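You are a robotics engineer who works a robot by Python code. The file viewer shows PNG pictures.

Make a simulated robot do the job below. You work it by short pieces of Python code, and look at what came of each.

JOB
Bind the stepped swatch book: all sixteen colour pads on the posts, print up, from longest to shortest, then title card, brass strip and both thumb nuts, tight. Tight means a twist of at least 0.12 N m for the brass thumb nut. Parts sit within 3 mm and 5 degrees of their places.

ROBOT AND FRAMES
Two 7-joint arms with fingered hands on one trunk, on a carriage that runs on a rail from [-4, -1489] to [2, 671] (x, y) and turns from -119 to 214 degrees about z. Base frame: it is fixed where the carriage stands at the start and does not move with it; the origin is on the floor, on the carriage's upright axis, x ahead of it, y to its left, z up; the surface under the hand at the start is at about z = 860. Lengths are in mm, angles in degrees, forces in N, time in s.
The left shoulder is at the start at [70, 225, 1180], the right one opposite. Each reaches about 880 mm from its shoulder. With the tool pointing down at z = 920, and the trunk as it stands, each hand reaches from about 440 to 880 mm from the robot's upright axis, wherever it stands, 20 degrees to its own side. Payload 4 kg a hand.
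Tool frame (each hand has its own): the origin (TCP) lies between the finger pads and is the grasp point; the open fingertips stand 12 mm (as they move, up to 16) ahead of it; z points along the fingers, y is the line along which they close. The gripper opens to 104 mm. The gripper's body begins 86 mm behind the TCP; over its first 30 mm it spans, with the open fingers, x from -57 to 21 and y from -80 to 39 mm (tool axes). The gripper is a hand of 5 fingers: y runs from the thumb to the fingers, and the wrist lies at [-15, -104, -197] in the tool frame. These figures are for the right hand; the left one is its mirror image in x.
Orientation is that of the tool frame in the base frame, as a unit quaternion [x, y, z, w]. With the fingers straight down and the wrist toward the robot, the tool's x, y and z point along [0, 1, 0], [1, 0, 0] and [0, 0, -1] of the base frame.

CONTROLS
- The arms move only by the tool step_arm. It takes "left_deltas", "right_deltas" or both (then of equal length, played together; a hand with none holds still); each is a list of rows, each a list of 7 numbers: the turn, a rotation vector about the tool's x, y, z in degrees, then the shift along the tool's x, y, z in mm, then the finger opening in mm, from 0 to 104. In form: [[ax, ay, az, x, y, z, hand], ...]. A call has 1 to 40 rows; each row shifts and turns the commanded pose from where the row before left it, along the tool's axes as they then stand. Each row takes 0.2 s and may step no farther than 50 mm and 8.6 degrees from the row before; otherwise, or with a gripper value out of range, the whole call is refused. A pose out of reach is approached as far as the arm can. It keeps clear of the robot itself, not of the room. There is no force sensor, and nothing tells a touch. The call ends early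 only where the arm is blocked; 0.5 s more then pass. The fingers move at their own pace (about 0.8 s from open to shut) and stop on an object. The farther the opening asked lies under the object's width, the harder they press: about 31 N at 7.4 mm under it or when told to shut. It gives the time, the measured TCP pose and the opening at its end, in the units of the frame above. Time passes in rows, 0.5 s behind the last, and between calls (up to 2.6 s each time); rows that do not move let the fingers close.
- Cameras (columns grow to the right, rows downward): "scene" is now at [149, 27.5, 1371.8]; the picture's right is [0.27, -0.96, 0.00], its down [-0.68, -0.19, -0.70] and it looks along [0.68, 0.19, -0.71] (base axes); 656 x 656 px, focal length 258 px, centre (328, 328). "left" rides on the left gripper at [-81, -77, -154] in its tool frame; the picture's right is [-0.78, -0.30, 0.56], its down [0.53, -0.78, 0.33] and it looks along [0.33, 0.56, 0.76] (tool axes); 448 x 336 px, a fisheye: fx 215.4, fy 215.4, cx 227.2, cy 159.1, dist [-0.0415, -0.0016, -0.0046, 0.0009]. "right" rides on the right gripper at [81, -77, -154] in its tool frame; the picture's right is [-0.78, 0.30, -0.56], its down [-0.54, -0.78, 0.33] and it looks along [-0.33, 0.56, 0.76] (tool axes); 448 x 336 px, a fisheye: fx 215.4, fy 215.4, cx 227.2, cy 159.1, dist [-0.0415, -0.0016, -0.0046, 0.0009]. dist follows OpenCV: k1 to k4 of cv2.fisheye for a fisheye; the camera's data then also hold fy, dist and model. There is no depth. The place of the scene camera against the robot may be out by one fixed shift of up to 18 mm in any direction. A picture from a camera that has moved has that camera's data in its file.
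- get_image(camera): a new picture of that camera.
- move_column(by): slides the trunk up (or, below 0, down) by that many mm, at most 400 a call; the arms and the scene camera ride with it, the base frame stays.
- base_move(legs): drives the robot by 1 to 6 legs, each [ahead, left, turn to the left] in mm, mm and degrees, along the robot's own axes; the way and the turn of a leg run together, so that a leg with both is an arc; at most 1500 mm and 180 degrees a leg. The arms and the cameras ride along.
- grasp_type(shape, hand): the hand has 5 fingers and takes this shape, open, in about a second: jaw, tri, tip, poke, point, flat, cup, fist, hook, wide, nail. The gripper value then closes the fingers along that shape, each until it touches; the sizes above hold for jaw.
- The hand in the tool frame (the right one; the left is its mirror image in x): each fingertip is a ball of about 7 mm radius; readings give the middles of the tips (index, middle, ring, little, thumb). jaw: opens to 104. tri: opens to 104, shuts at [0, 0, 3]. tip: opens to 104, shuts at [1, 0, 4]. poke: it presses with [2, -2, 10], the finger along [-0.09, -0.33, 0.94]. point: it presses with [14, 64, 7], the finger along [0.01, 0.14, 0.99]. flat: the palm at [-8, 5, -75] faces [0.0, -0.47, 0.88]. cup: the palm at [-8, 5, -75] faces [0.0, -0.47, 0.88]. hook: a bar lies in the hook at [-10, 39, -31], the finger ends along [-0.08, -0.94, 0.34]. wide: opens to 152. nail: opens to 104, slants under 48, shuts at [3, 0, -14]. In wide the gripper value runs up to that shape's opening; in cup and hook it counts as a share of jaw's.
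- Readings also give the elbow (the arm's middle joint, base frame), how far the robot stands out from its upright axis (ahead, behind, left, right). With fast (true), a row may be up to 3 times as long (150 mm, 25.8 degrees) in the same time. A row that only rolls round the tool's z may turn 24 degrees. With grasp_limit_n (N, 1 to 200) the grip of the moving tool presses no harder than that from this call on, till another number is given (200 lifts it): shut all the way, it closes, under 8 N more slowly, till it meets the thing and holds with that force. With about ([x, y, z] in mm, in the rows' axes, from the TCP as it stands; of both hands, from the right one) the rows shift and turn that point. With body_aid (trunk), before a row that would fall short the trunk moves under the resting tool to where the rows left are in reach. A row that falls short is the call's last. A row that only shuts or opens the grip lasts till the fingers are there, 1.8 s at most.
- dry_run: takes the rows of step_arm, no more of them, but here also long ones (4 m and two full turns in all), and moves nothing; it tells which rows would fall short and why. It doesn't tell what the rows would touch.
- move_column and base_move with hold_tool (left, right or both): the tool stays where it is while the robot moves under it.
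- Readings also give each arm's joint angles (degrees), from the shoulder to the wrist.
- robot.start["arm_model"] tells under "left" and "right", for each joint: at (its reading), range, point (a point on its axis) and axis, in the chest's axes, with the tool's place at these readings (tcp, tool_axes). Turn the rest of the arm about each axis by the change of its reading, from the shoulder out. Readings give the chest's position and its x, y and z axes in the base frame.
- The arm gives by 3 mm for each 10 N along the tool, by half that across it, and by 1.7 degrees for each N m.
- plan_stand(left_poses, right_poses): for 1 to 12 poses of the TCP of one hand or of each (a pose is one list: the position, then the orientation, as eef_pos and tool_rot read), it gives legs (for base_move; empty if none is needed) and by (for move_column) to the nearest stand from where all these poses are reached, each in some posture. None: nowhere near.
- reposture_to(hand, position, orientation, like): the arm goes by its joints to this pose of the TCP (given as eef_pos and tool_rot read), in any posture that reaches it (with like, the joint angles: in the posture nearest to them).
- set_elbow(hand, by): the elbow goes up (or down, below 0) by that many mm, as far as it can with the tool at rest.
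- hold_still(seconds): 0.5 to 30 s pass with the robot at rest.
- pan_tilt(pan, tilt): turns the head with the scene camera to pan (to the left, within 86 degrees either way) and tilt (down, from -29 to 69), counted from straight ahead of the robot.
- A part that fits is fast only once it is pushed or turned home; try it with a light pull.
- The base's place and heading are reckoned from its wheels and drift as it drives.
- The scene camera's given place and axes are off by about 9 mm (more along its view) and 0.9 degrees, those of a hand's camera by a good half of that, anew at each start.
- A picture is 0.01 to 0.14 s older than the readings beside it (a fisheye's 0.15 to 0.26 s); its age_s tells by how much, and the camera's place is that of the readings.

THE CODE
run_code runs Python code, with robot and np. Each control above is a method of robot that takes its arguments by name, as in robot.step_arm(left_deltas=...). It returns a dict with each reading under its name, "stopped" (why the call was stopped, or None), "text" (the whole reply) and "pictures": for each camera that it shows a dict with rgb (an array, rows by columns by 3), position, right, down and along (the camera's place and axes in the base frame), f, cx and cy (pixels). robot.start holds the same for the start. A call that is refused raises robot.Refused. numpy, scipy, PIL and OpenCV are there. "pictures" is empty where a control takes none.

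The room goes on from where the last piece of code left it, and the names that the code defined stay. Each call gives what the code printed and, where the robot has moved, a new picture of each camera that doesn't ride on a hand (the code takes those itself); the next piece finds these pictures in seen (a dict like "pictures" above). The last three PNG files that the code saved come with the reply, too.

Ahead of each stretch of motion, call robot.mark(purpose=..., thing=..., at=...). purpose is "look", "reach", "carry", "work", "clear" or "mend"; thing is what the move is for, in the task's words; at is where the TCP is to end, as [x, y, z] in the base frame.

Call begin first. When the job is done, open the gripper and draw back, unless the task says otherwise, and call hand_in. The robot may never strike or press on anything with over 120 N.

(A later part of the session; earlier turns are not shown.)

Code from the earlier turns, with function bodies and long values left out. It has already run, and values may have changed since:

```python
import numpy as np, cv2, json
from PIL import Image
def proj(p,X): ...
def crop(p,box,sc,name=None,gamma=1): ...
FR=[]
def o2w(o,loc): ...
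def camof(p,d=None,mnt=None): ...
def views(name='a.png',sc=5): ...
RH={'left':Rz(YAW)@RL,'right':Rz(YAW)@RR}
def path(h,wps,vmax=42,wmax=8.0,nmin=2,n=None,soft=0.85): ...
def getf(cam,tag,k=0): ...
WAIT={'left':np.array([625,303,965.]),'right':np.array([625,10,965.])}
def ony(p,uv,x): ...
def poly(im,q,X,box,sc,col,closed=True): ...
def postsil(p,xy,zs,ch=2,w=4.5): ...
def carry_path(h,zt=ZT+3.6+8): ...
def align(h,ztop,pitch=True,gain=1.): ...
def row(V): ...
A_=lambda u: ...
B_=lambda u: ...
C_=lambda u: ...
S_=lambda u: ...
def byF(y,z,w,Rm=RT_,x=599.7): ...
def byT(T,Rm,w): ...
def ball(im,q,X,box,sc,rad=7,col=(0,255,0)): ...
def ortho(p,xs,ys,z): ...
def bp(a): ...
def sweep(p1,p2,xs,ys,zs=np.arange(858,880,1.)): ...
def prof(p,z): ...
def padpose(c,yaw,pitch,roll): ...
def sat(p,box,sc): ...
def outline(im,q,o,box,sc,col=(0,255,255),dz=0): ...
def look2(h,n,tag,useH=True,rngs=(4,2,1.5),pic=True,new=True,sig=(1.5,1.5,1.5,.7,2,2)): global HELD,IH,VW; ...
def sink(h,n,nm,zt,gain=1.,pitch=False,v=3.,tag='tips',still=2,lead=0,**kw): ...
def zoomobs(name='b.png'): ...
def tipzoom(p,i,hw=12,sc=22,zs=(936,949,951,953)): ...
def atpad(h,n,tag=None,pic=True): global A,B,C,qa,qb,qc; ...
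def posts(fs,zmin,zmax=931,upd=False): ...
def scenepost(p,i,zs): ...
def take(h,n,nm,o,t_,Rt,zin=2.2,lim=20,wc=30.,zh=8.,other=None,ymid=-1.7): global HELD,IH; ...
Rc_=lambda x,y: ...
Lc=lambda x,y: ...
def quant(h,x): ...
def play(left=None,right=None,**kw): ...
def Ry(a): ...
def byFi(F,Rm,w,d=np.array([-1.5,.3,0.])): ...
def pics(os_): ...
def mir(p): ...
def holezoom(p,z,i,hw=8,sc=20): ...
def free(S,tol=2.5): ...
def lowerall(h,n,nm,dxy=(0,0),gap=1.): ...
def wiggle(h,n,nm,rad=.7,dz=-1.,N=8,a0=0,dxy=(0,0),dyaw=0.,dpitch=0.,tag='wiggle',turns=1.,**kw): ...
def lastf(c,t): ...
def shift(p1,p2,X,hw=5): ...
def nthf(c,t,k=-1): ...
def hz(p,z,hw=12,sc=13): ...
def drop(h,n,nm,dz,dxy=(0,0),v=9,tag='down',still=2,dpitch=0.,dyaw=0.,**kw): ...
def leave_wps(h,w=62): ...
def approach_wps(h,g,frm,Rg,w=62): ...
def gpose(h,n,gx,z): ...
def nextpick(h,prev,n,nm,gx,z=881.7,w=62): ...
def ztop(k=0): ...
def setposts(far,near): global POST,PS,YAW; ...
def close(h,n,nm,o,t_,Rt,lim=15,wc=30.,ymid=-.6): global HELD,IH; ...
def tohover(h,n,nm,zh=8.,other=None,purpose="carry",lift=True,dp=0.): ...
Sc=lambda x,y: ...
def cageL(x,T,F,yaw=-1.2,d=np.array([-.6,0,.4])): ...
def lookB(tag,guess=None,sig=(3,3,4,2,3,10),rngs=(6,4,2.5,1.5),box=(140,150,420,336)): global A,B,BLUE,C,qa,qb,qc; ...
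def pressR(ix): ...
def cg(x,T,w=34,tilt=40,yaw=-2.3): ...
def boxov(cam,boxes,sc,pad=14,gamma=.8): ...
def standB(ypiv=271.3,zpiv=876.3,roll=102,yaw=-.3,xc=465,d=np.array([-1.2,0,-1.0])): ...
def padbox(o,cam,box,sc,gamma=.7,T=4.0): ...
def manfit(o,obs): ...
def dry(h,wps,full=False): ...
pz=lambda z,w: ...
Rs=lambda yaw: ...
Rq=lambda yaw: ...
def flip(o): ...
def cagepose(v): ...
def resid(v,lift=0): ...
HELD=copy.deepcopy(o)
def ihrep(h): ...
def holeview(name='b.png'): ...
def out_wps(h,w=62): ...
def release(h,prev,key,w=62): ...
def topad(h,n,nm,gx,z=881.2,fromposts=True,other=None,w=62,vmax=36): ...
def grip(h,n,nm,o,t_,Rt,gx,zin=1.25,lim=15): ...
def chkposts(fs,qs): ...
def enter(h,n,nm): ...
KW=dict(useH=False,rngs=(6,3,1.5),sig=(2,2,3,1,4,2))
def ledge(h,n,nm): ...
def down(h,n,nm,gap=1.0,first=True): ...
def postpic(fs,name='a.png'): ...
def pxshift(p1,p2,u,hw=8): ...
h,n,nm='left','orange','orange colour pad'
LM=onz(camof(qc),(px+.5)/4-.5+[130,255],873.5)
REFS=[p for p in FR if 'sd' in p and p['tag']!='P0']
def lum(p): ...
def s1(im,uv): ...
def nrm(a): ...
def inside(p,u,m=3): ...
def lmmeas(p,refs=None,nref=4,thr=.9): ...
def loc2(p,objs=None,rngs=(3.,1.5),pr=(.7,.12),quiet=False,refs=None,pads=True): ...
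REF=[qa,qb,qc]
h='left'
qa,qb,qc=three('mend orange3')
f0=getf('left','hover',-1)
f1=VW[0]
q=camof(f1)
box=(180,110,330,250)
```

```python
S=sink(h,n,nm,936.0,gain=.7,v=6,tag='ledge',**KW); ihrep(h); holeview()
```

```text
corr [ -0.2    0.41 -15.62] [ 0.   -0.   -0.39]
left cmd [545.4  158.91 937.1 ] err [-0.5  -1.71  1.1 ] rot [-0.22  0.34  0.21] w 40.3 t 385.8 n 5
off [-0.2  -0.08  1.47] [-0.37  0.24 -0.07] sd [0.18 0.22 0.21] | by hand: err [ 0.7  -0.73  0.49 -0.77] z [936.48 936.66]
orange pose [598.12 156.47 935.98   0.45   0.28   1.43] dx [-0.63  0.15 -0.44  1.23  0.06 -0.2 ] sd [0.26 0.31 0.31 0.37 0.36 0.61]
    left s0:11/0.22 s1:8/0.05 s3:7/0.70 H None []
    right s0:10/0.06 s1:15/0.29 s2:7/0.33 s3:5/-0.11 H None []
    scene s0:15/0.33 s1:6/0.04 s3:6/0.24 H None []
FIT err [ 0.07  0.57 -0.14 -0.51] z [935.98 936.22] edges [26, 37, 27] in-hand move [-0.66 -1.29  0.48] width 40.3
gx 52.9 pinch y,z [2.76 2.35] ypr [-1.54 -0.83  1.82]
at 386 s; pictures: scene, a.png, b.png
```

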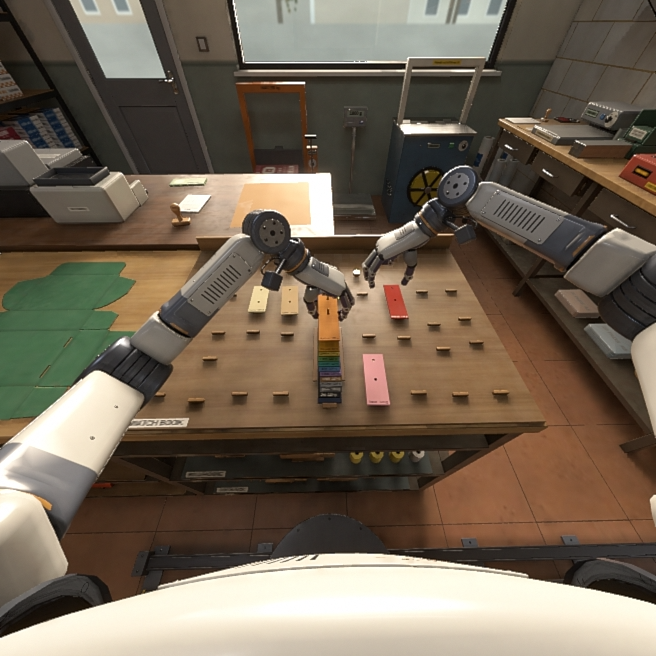

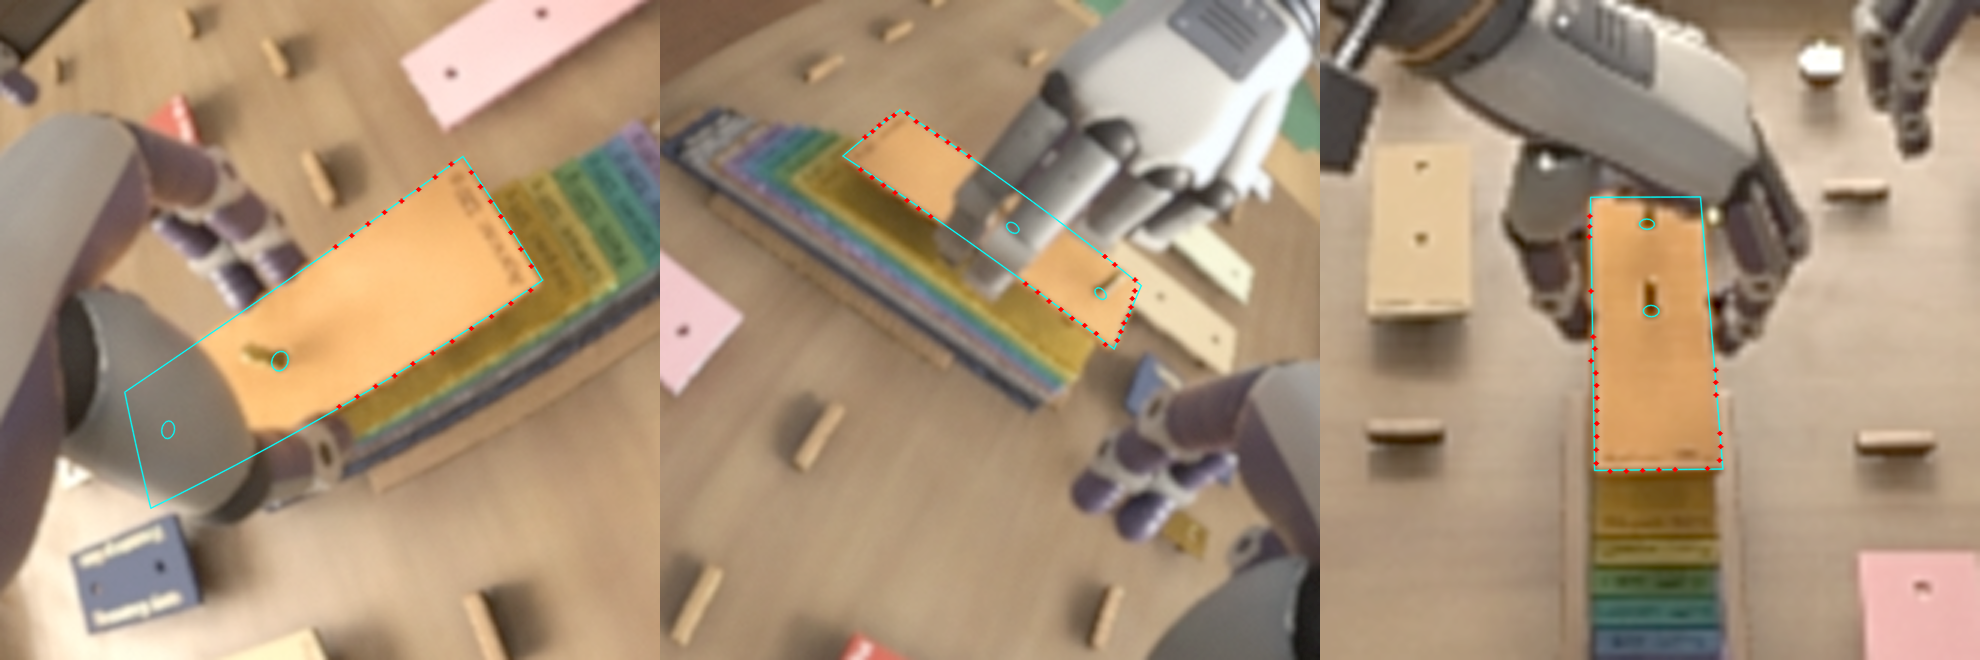

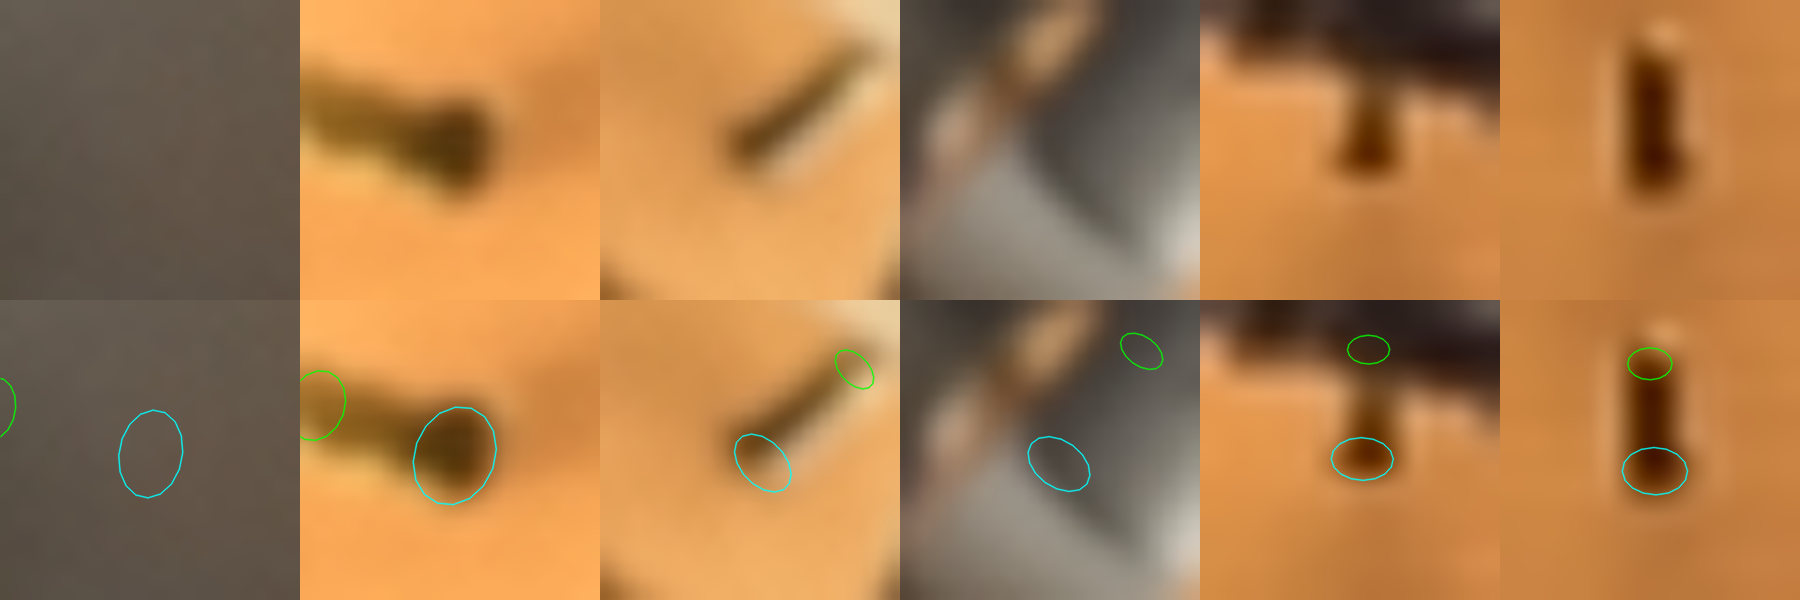

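```python
S=sink(h,n,nm,931.6,gain=.8,pitch=True,lead=1,v=1.1,tag='past',**KW); ihrep(h); holeview()
```

```text
corr [ 0.07  0.49 -4.61] [-0.   -0.22 -1.03]
left cmd [545.47 159.4  932.49] err [ 0.73 -1.1   1.91] rot [-0.22 -0.01  0.09] w 39.8 t 387.5 n 8
off [0.15 0.16 1.67] [-0.32 -0.03 -0.01] sd [0.18 0.21 0.21] | by hand: err [0.46 0.4  0.25 0.14] z [932.02 931.84]
orange pose [598.38 155.96 932.56  -0.66  -0.86   2.11] dx [-0.13 -0.21 -0.05 -0.14 -0.64  0.63] sd [0.25 0.3  0.31 0.35 0.37 0.6 ]
    left s0:11/0.02 s1:8/0.08 s3:7/0.82 H None []
    right s0:10/0.07 s1:16/0.13 s2:7/0.31 s3:7/-0.14 H None []
    scene s0:16/0.17 s1:8/-0.13 s3:7/0.04 H None []
FIT err [ 0.33  0.06  0.12 -0.08] z [932.56 931.84] edges [26, 40, 31] in-hand move [-0.11  0.35 -0.54] width 39.8
gx 52.8 pinch y,z [2.97 2.39] ypr [-1.39 -0.2   2.44]
at 388 s; pictures: scene, a.png, b.png
```

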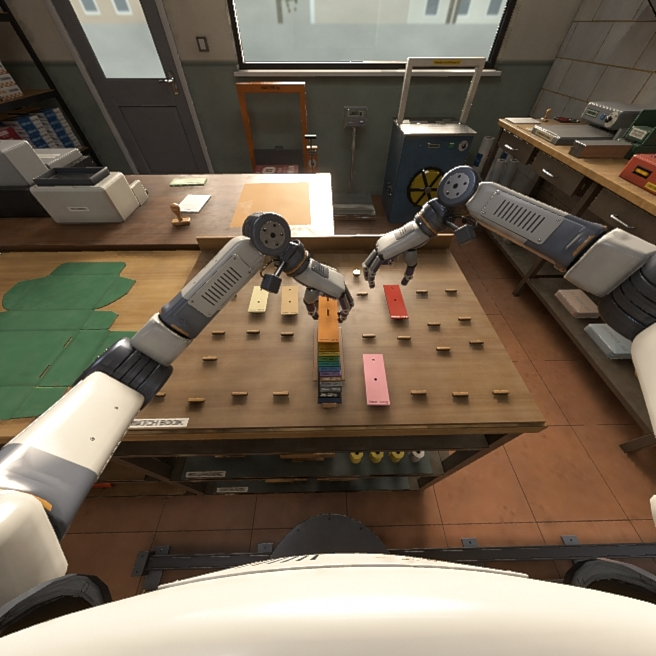

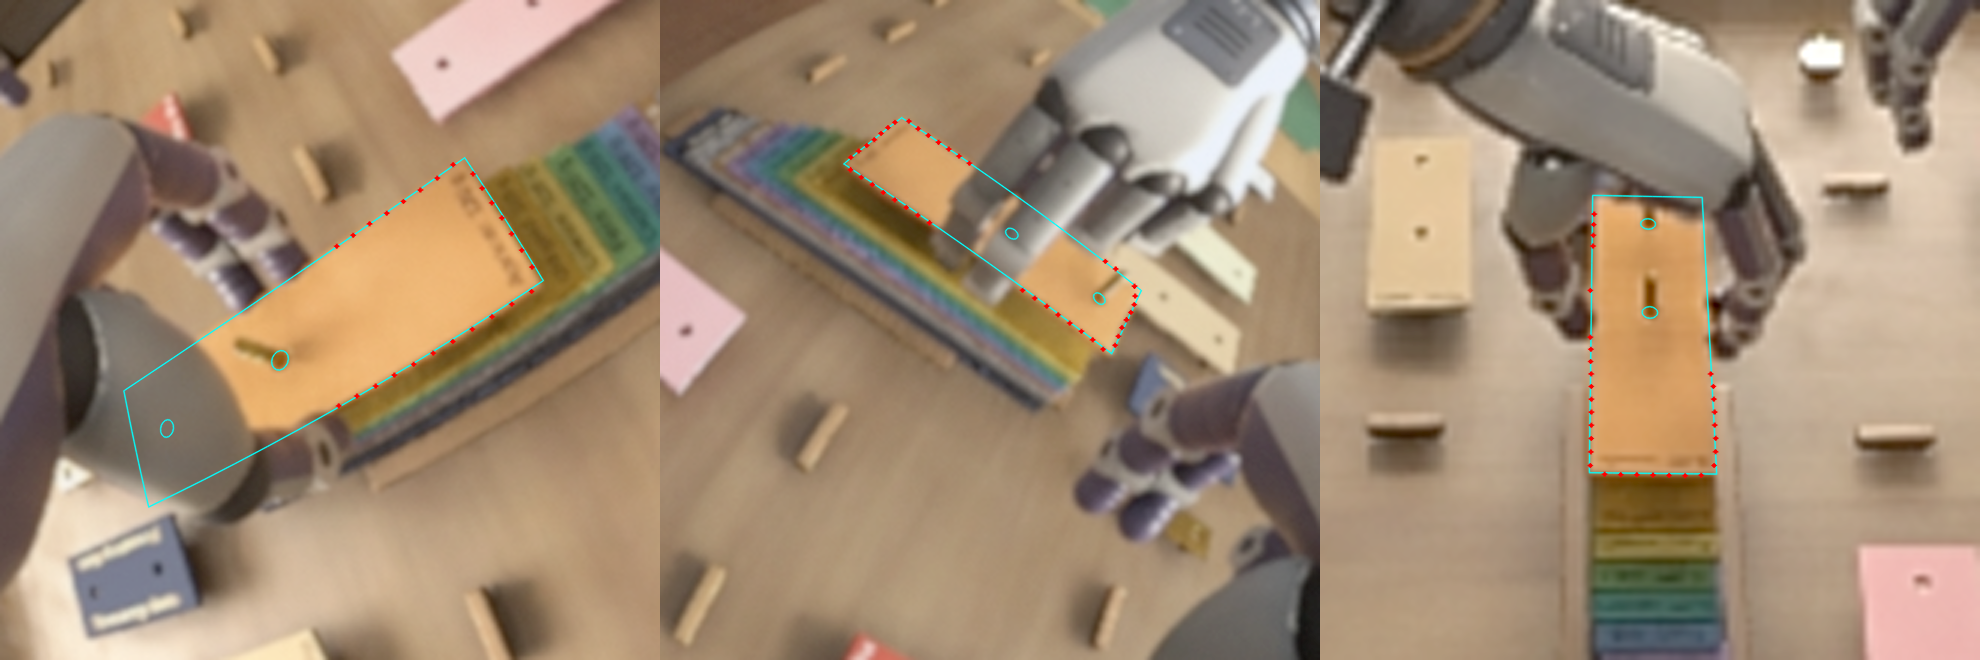

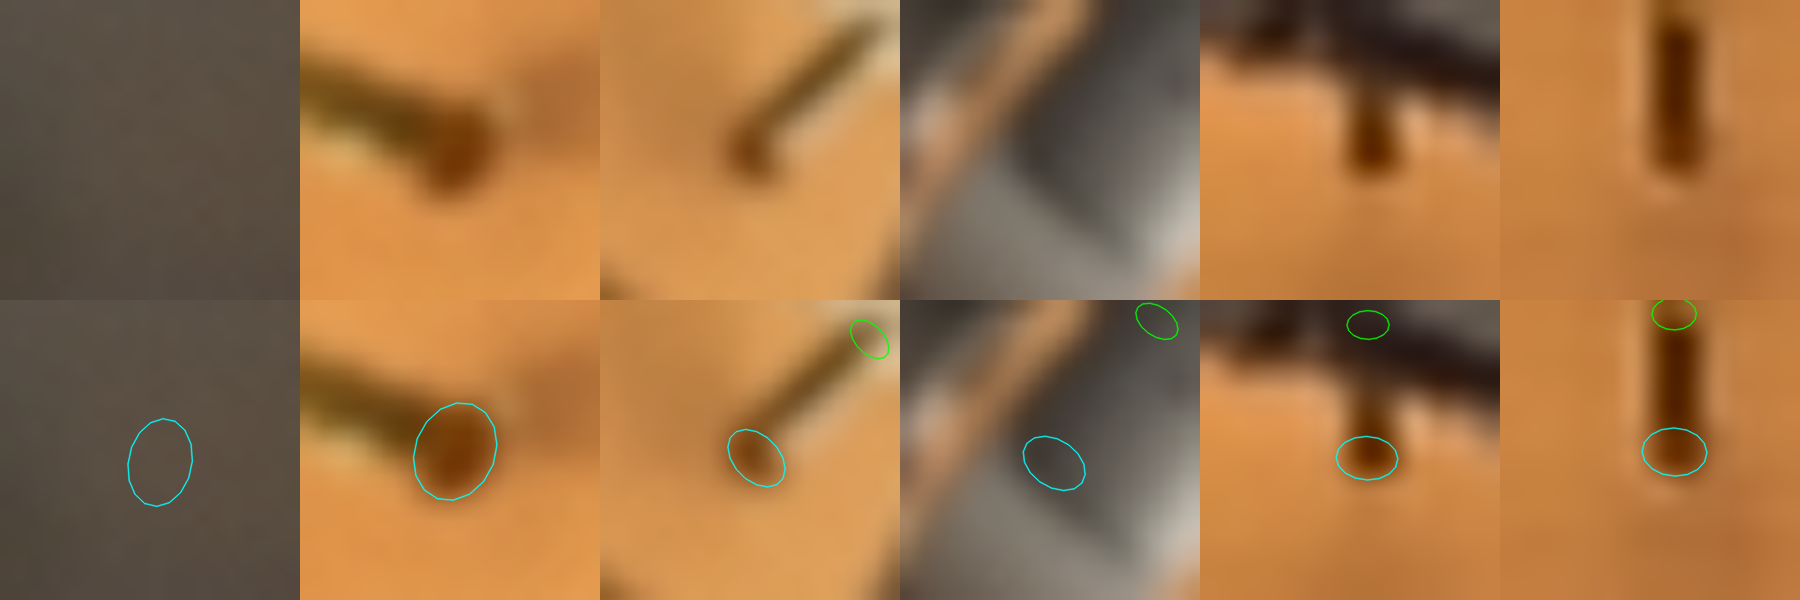

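```python
zt=ztop(1)+1.0
S=drop(h,n,nm,zt-S['z'].mean(),dxy=(-.3,0),v=5,dpitch=.5); ihrep(h); print('want',zt,'tail',o2w(HELD,[HELD['e']-HELD['L'],0,0])[2])
```

```text
left cmd [545.17 159.4  917.48] err [ 0.93 -0.8   0.42] rot [-0.45 -0.16  0.32] w 39.4 t 388.8 n 6
off [-0.64  0.16  1.53] [-0.3  -0.07 -0.02] sd [0.14 0.18 0.19] | by hand: err [-0.78  0.06 -0.99 -0.08] z [917.01 916.67]
orange pose [597.74 155.93 916.22  -0.64   0.26   1.82] dx [ 0.47 -0.06 -0.17  0.03  0.66 -0.3 ] sd [0.25 0.3  0.35 0.37 0.42 0.64]
    left s0:11/0.32 s1:7/0.16 s3:6/0.64 H None []
    right s0:9/0.06 s1:16/0.35 s2:7/0.08 s3:7/-0.12 H None []
    scene s0:16/0.05 s1:8/-0.22 s3:7/0.08 H None []
FIT err [-0.31  0.03 -0.52 -0.13] z [916.22 916.44] edges [24, 39, 31] in-hand move [0.46 0.01 0.79] width 39.4
gx 53.3 pinch y,z [3.03 2.56] ypr [-1.43 -0.86  2.14]
want 917.2 tail 916.7881279854557
at 389 s; pictures: scene, a.png
```

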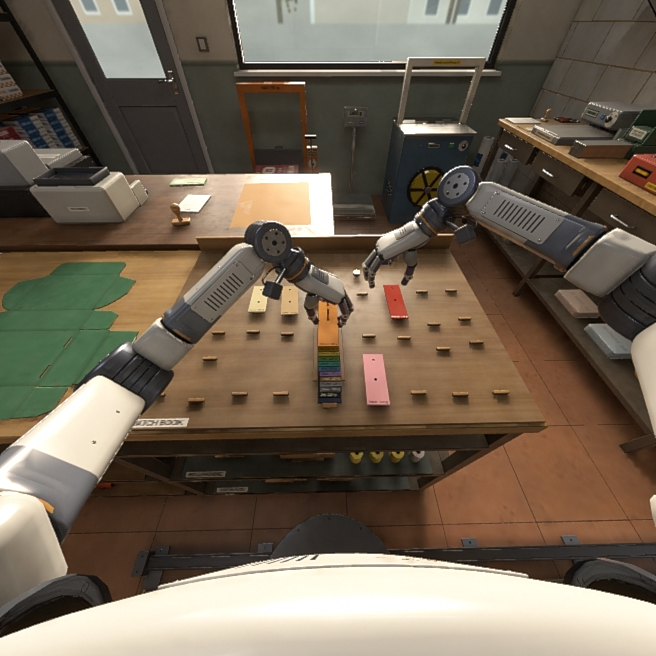

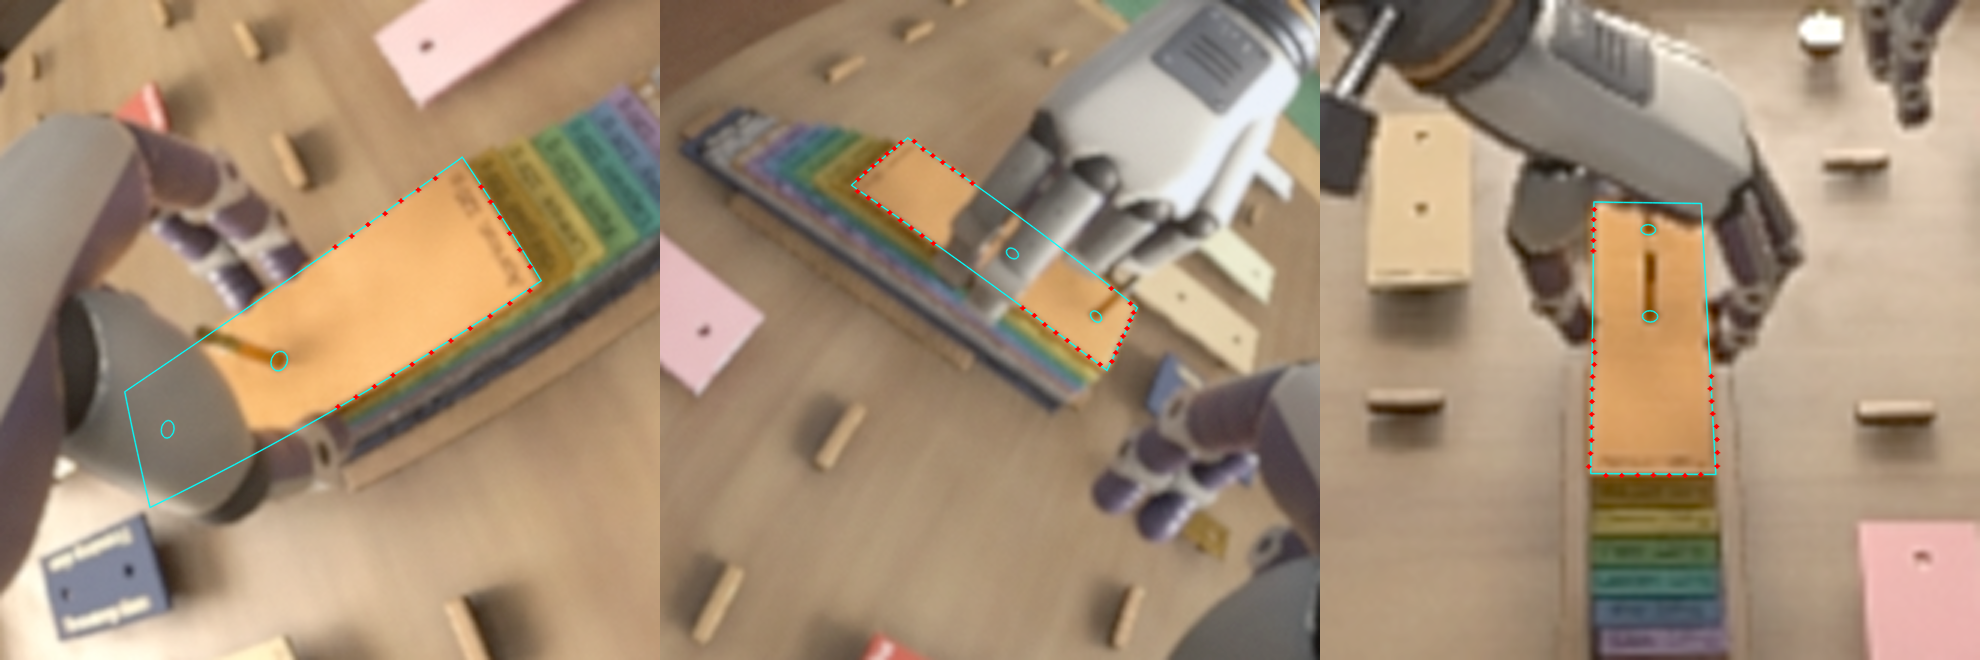

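```python
def addrefs():
    k=0
    for p in FR:
        if 'sd' in p and '_q' not in p and p['tag']!='P0' and p['sd'][:3].max()<(.33 if p['cam']!='scene' else .45): p['_q']=camof(p); REFS.append(p); k+=1
    return k
LM=np.vstack([LM,[[476,427,873.5],[376,428.5,873.5]]]); print(addrefs())
release('left','orange colour pad','orange')
h,n,nm='right','red','red colour pad'
ot=path('left',out_wps('left')+[(np.array(WAIT['left'],float),RH['left'],62.)],vmax=36)
o,t_,Rt=topad(h,n,nm,49.5,z=880.2,fromposts=False,other=ot+[ot[-1]]*2)
chkposts([qa,qb],qc)
for i in (0,1): print(i,shift(REF[2],qc,np.r_[PS[i],945],4))
postpic([REF[2],qc],'b.png')
```

```text
31
left cmd [545.17 159.4  917.48] err [ 0.93 -0.6   0.02] rot [-0.21 -0.05  0.21] w 62.8 t 390.1 n 1
left cmd [625. 303. 965.] err [ 1.4 -1.5  2.4] rot [-0.23  0.23 -0.11] w 62.6 t 392.7 n 12
right cmd [649.27 -28.21 880.8 ] err [-0.37  0.11  1.5 ] rot [ 0.11 -0.11 -0.11] w 63.0 t 392.7 n 12
right at red d [-0.75  0.64 -0.12 -0.09  0.03 -0.01] sd [0.11 0.18 0.35 0.09 0.07 0.05] n 114 lm 1 rms 0.56
left at red d [ 0.12 -0.24  1.04 -0.01  0.02 -0.04] sd [0.14 0.12 0.16 0.05 0.06 0.03] n 145 lm 6 rms 0.41
scene at red d [ 0.02  0.65  0.16 -0.05  0.01 -0.03] sd [0.33 0.44 0.32 0.03 0.04 0.02] n 243 lm 20 rms 0.35
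off [-1.72 -0.18  1.19]
red pose [697.91 -29.58 879.95  -0.31   0.03   0.  ] dx [ 0.75  0.06 -0.    0.04  0.03  0.  ] sd [0.42 0.29 0.23 0.4  0.18 0.29]
    right s0:7/0.04 s1:8/0.12 s3:4/0.80 H None []
    left s0:11/0.20 s1:8/0.00 s2:6/0.27 H None []
    scene s0:12/0.10 s1:18/0.03 H None []
in hand [-50.37  -0.83   2.13]
post 0 shift [0.17 0.04]  left(6) 0.18 along (0.98,0.21);
post 1 shift [ 0.18 -0.13]  right(3) 0.09 along (-1.00,-0.08); left(6) 0.33 along (1.00,-0.00);
scene y: far -0.28 [-0.2 -0.2 -0.2 -0.3 -0.3 -0.3 -0.3 -0.3]  near -0.1 [-0.  -0.1 -0.1 -0.2 -0.2 -0.2 -0.2 -0.2]
0 (array([1.02, 0.1 ]), np.float32(0.035041567))
1 (array([ 2.41, -0.04]), np.float32(0.0903061))
at 393 s; pictures: scene, a.png, b.png
```

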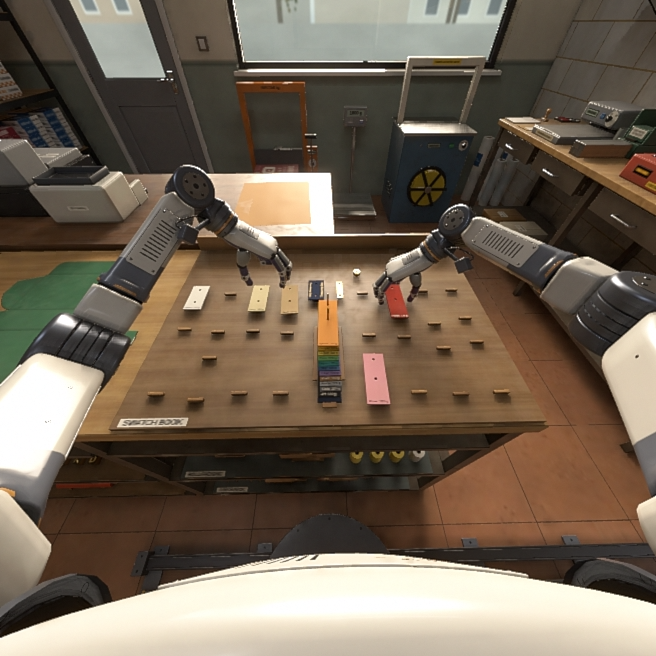

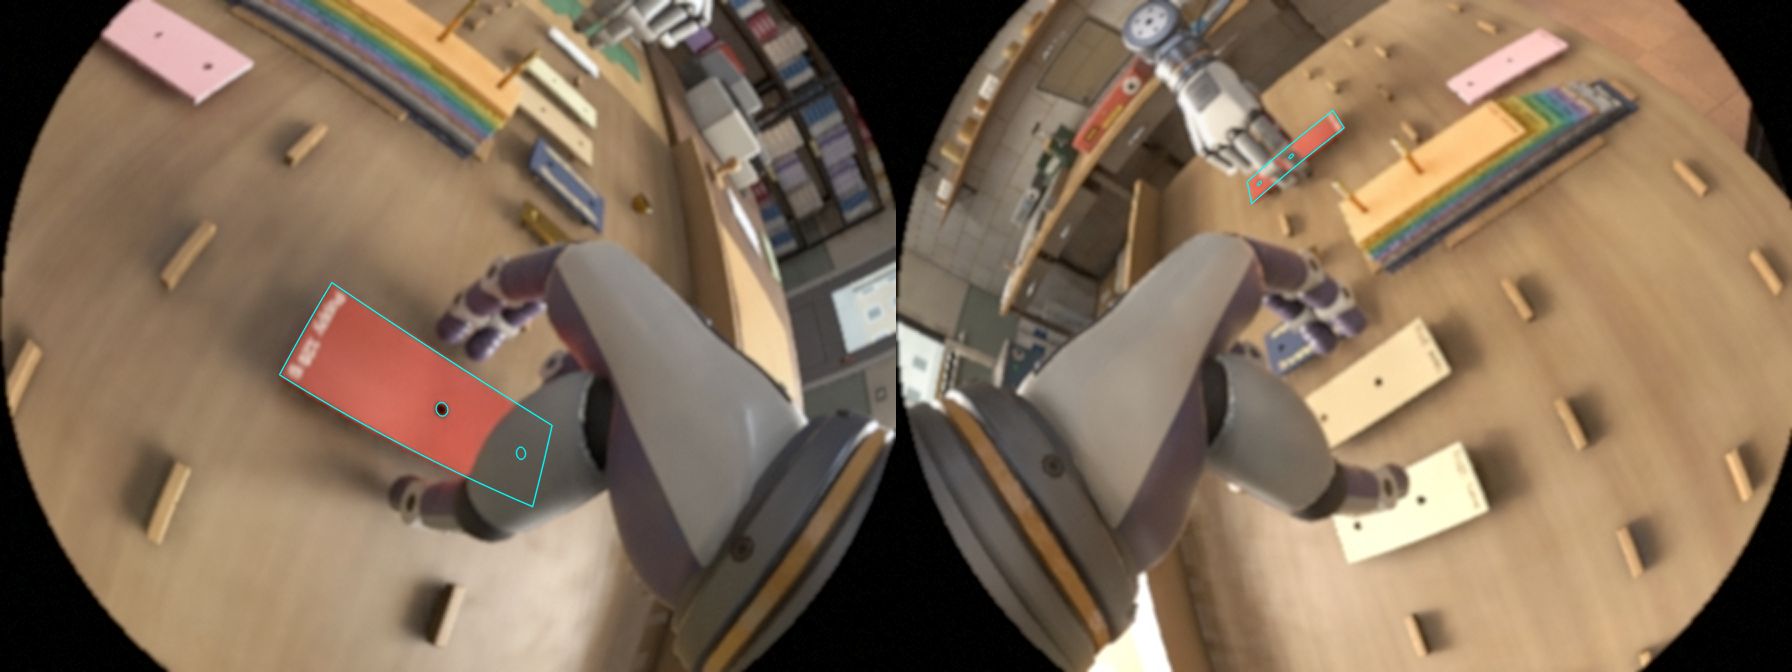

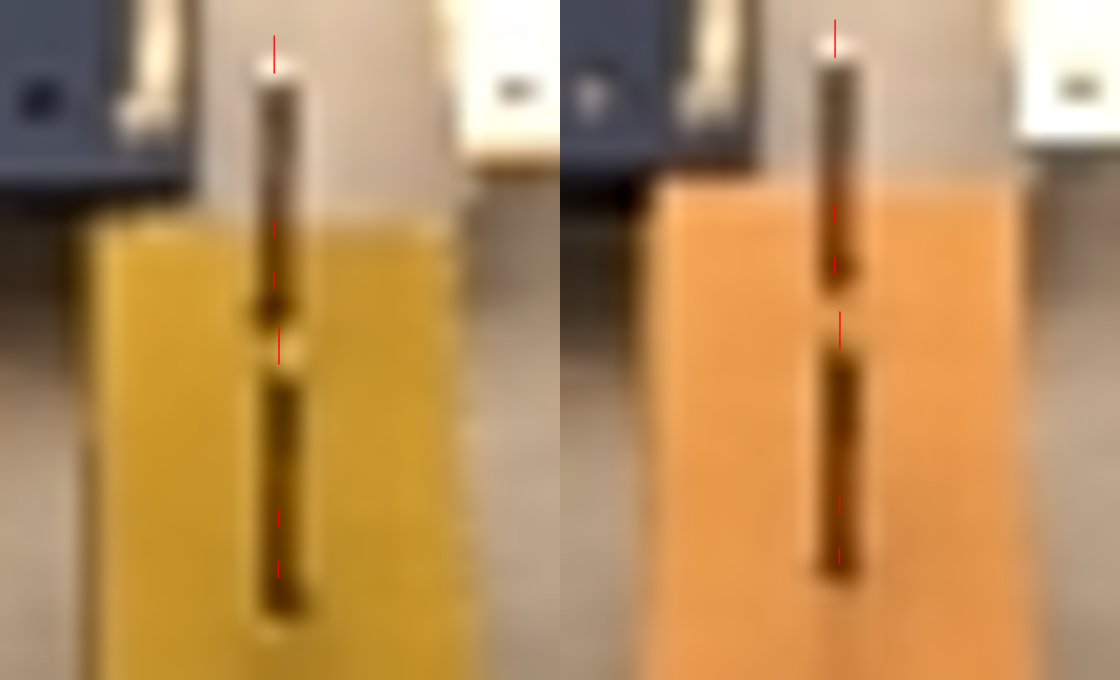

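```python
setposts((597.4,155.8),(549.3,156.55)); REF=[qa,qb,qc]
grip(h,n,nm,o,t_,Rt,49.5,zin=1.55)
S=tohover(h,n,nm,zh=14); ihrep(h); holeview()
```

```text
posts [array([597.4, 155.8]), array([549.3 , 156.55])] yaw -0.89
right cmd [649.27 -28.21 880.8 ] err [-0.37  0.21  1.4 ] rot [ 0.11 -0.11 -0.11] w 37.4 t 394.0 n 1
[[9.9, 25.6, 4.4], [-8.6, 26.1, 3.8], [-25.3, -7.4, -60.5], [-36.3, -6.8, -65.9], [-0.4, -29.1, 2.6]]
right cmd [548.97 156.36 971.48] err [-0.77  2.64  3.02] rot [ 0.    0.11 -0.05] w 36.7 t 397.0 n 14
off [-0.81  2.53  1.7 ] [-0.06  0.16  0.02] sd [0.17 0.17 0.17] | by hand: err [0.29 0.75 0.08 0.73] z [970.9  971.15]
red pose [598.17 154.96 970.31  -1.53   0.94   1.3 ] dx [-0.3  -1.01 -0.03 -0.65  0.64  1.35] sd [0.18 0.17 0.22 0.3  0.26 0.67]
    right s0:7/0.12 s1:9/-0.40 s3:6/0.09 H [1.] [-0.26  0.02]
    left s0:8/0.27 s1:10/-0.07 s2:7/0.54 H [0.] [ 0.04 -0.1 ]
    scene s0:6/-0.06 s1:7/0.20 s2:4/0.31 H None []
FIT err [-0.03 -0.84 -0.22 -0.3 ] z [970.31 971.1 ] edges [22, 25, 17] in-hand move [ 0.29 -1.59  0.59] width 36.7
gx 50.1 pinch y,z [-2.6   2.05] ypr [ 0.56  0.77 -1.36]
at 397 s; pictures: scene, a.png, b.png
```

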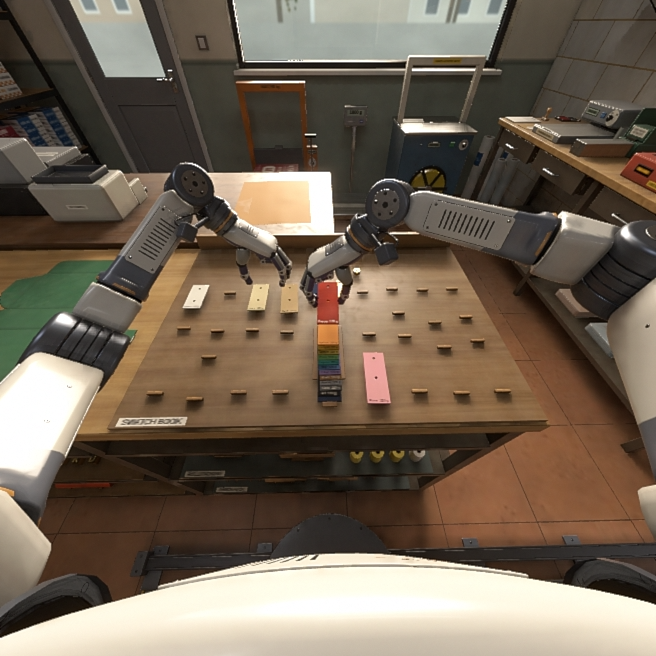

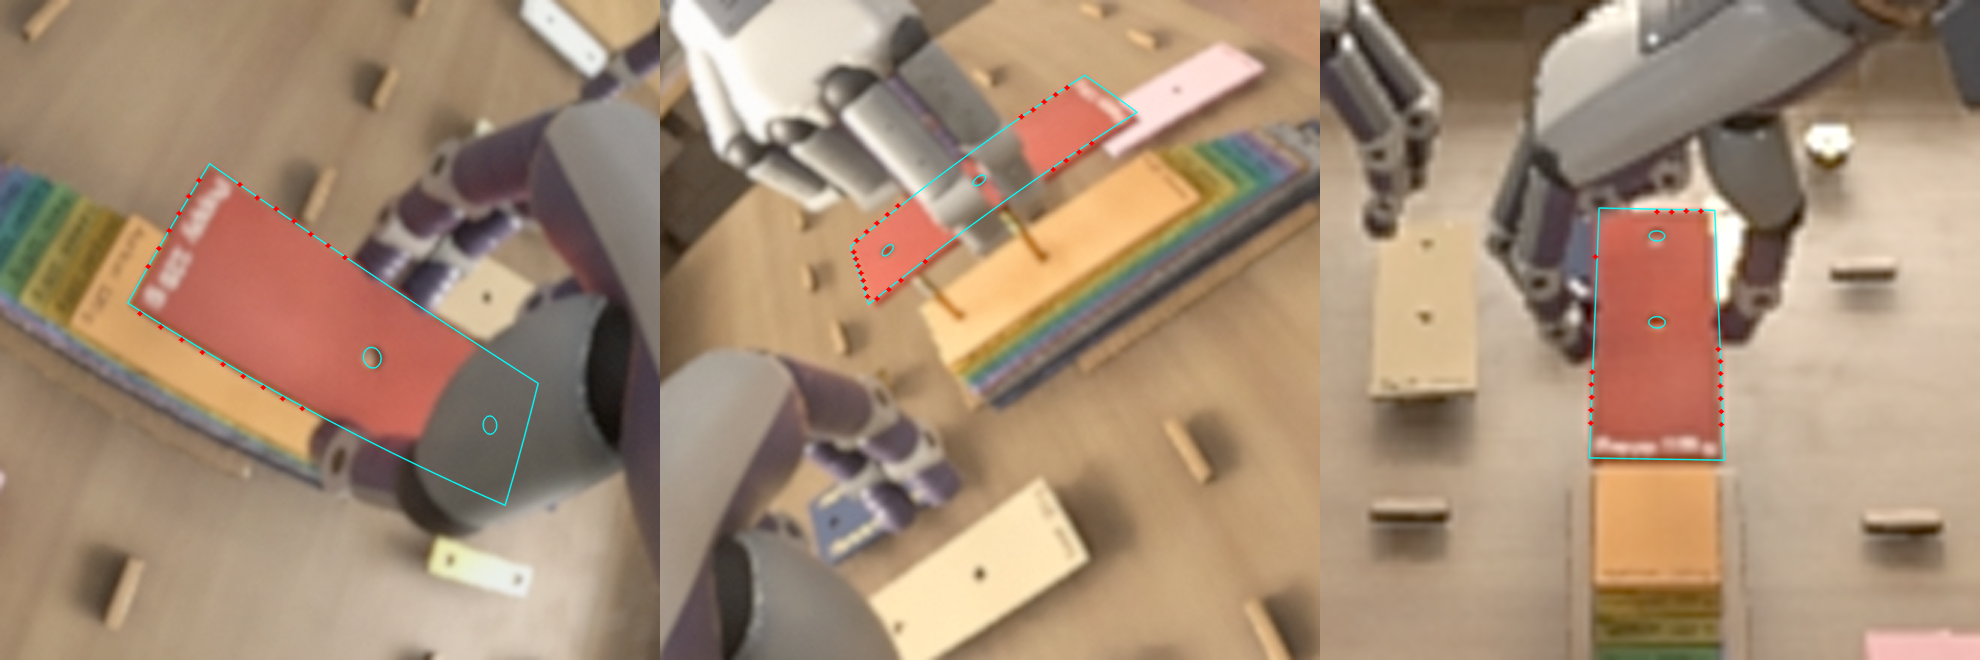

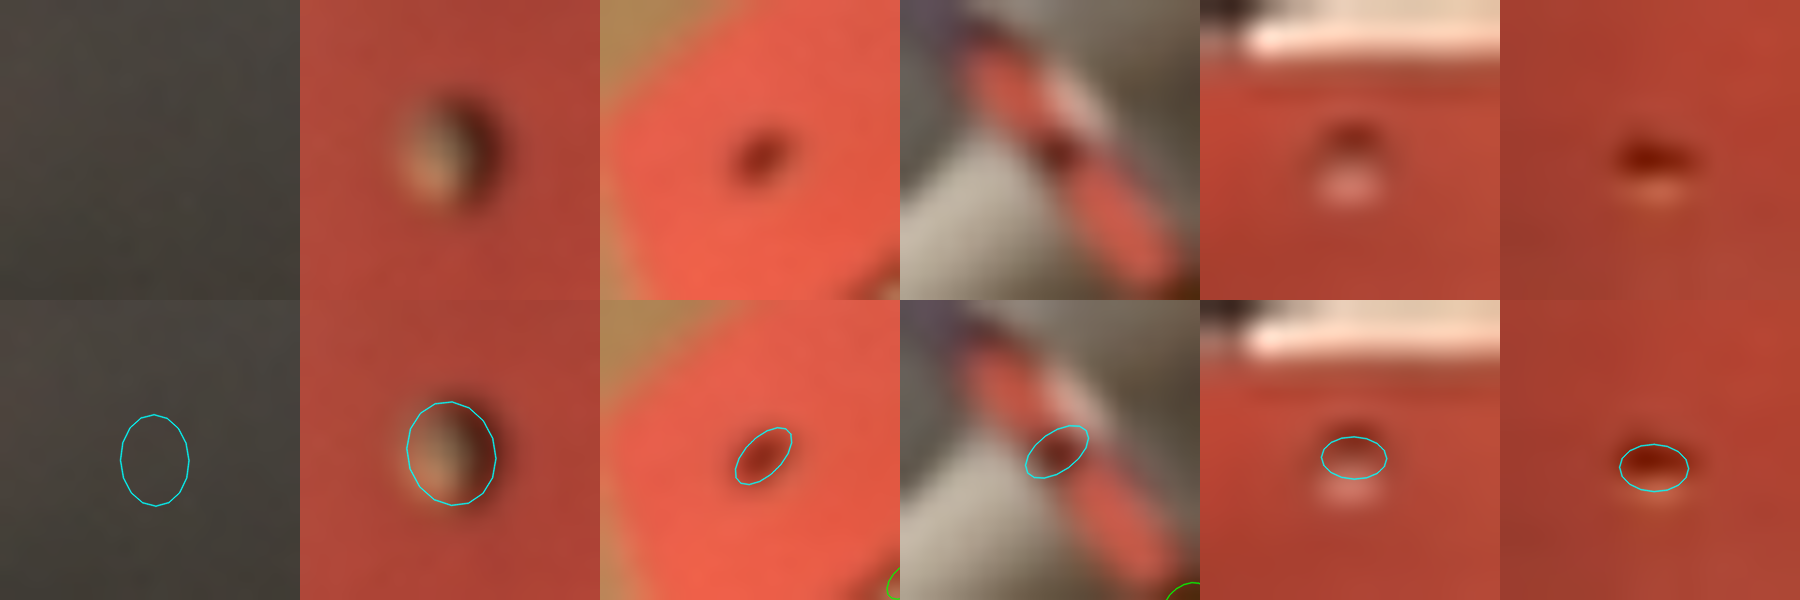

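```python
def enter(h,n,nm,g=.8):
    S=sink(h,n,nm,956.6,pitch=True,v=6,pic=False)
    if np.abs(S['err']).max()>1.6 or min(S['cnt'][:2])<15 or S['z'].min()<955.0: views(); holeview(); print('CHECK'); return S,False
    S=sink(h,n,nm,951.4,gain=g,lead=1,v=2.5,useH=False); ihrep(h); holeview()
    return S,(S['z'].max()<953.5 and np.abs(S['dz']).max()<1.2)
S,ok=enter(h,n,nm); print(ok)
```

```text
corr [  0.06   0.28 -14.53] [-0.02 -0.94  0.63]
right cmd [549.03 156.64 956.95] err [0.67 2.36 3.25] rot [-0.1   0.13 -0.11] w 36.7 t 398.1 n 5
off [-0.66  2.13  1.58] [-0.02  0.12 -0.05] sd [0.14 0.15 0.16] | by hand: err [ 0.26 -0.47  0.05 -0.4 ] z [956.52 956.48]
red pose [598.33 155.45 956.9   -0.78  -0.23   1.66] dx [-0.13 -0.04  0.22  0.19 -0.18  0.32] sd [0.17 0.17 0.22 0.28 0.28 0.66]
    right s0:7/0.09 s1:9/-0.42 s3:6/0.03 H [1.] [-0.44 -0.01]
    left s0:8/0.25 s1:11/-0.11 s2:7/0.56 H [0.] [-0.25 -0.04]
    scene s0:5/0.04 s1:7/0.27 s2:2/0.26 H None []
FIT err [ 0.13 -0.35 -0.08 -0.44] z [956.9  956.71] edges [22, 26, 14] in-hand move [ 0.12  0.12 -0.39] width 36.7
corr [-0.02  0.35 -5.41] [ 0.    0.   -0.09]
right cmd [549.01 157.   951.54] err [0.29 1.6  2.46] rot [-0.1   0.14 -0.02] w 36.6 t 399.4 n 6
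off [-0.73  2.27  1.85] [-0.1   0.16 -0.  ] sd [0.13 0.14 0.15] | by hand: err [ 0.03  0.12 -0.17  0.06] z [951.73 951.57]
red pose [598.03 155.58 951.74  -0.29  -0.39   2.02] dx [-0.21 -0.8  -0.17  0.53 -0.2   0.45] sd [0.29 0.27 0.27 0.37 0.36 0.65]
    right s0:8/-0.06 s1:9/-0.27 s3:6/0.40 H None []
    left s0:13/0.04 s1:9/0.00 s2:7/0.15 H None []
    scene s0:7/-0.08 s1:7/0.02 s2:1/0.06 H None []
FIT err [-0.17 -0.22 -0.38 -0.73] z [951.74 951.41] edges [23, 29, 15] in-hand move [ 0.2  -0.34 -0.01] width 36.6
gx 49.8 pinch y,z [-3.44  1.99] ypr [-0.15  0.39 -2.14]
True
at 399 s; pictures: scene, a.png, b.png
```

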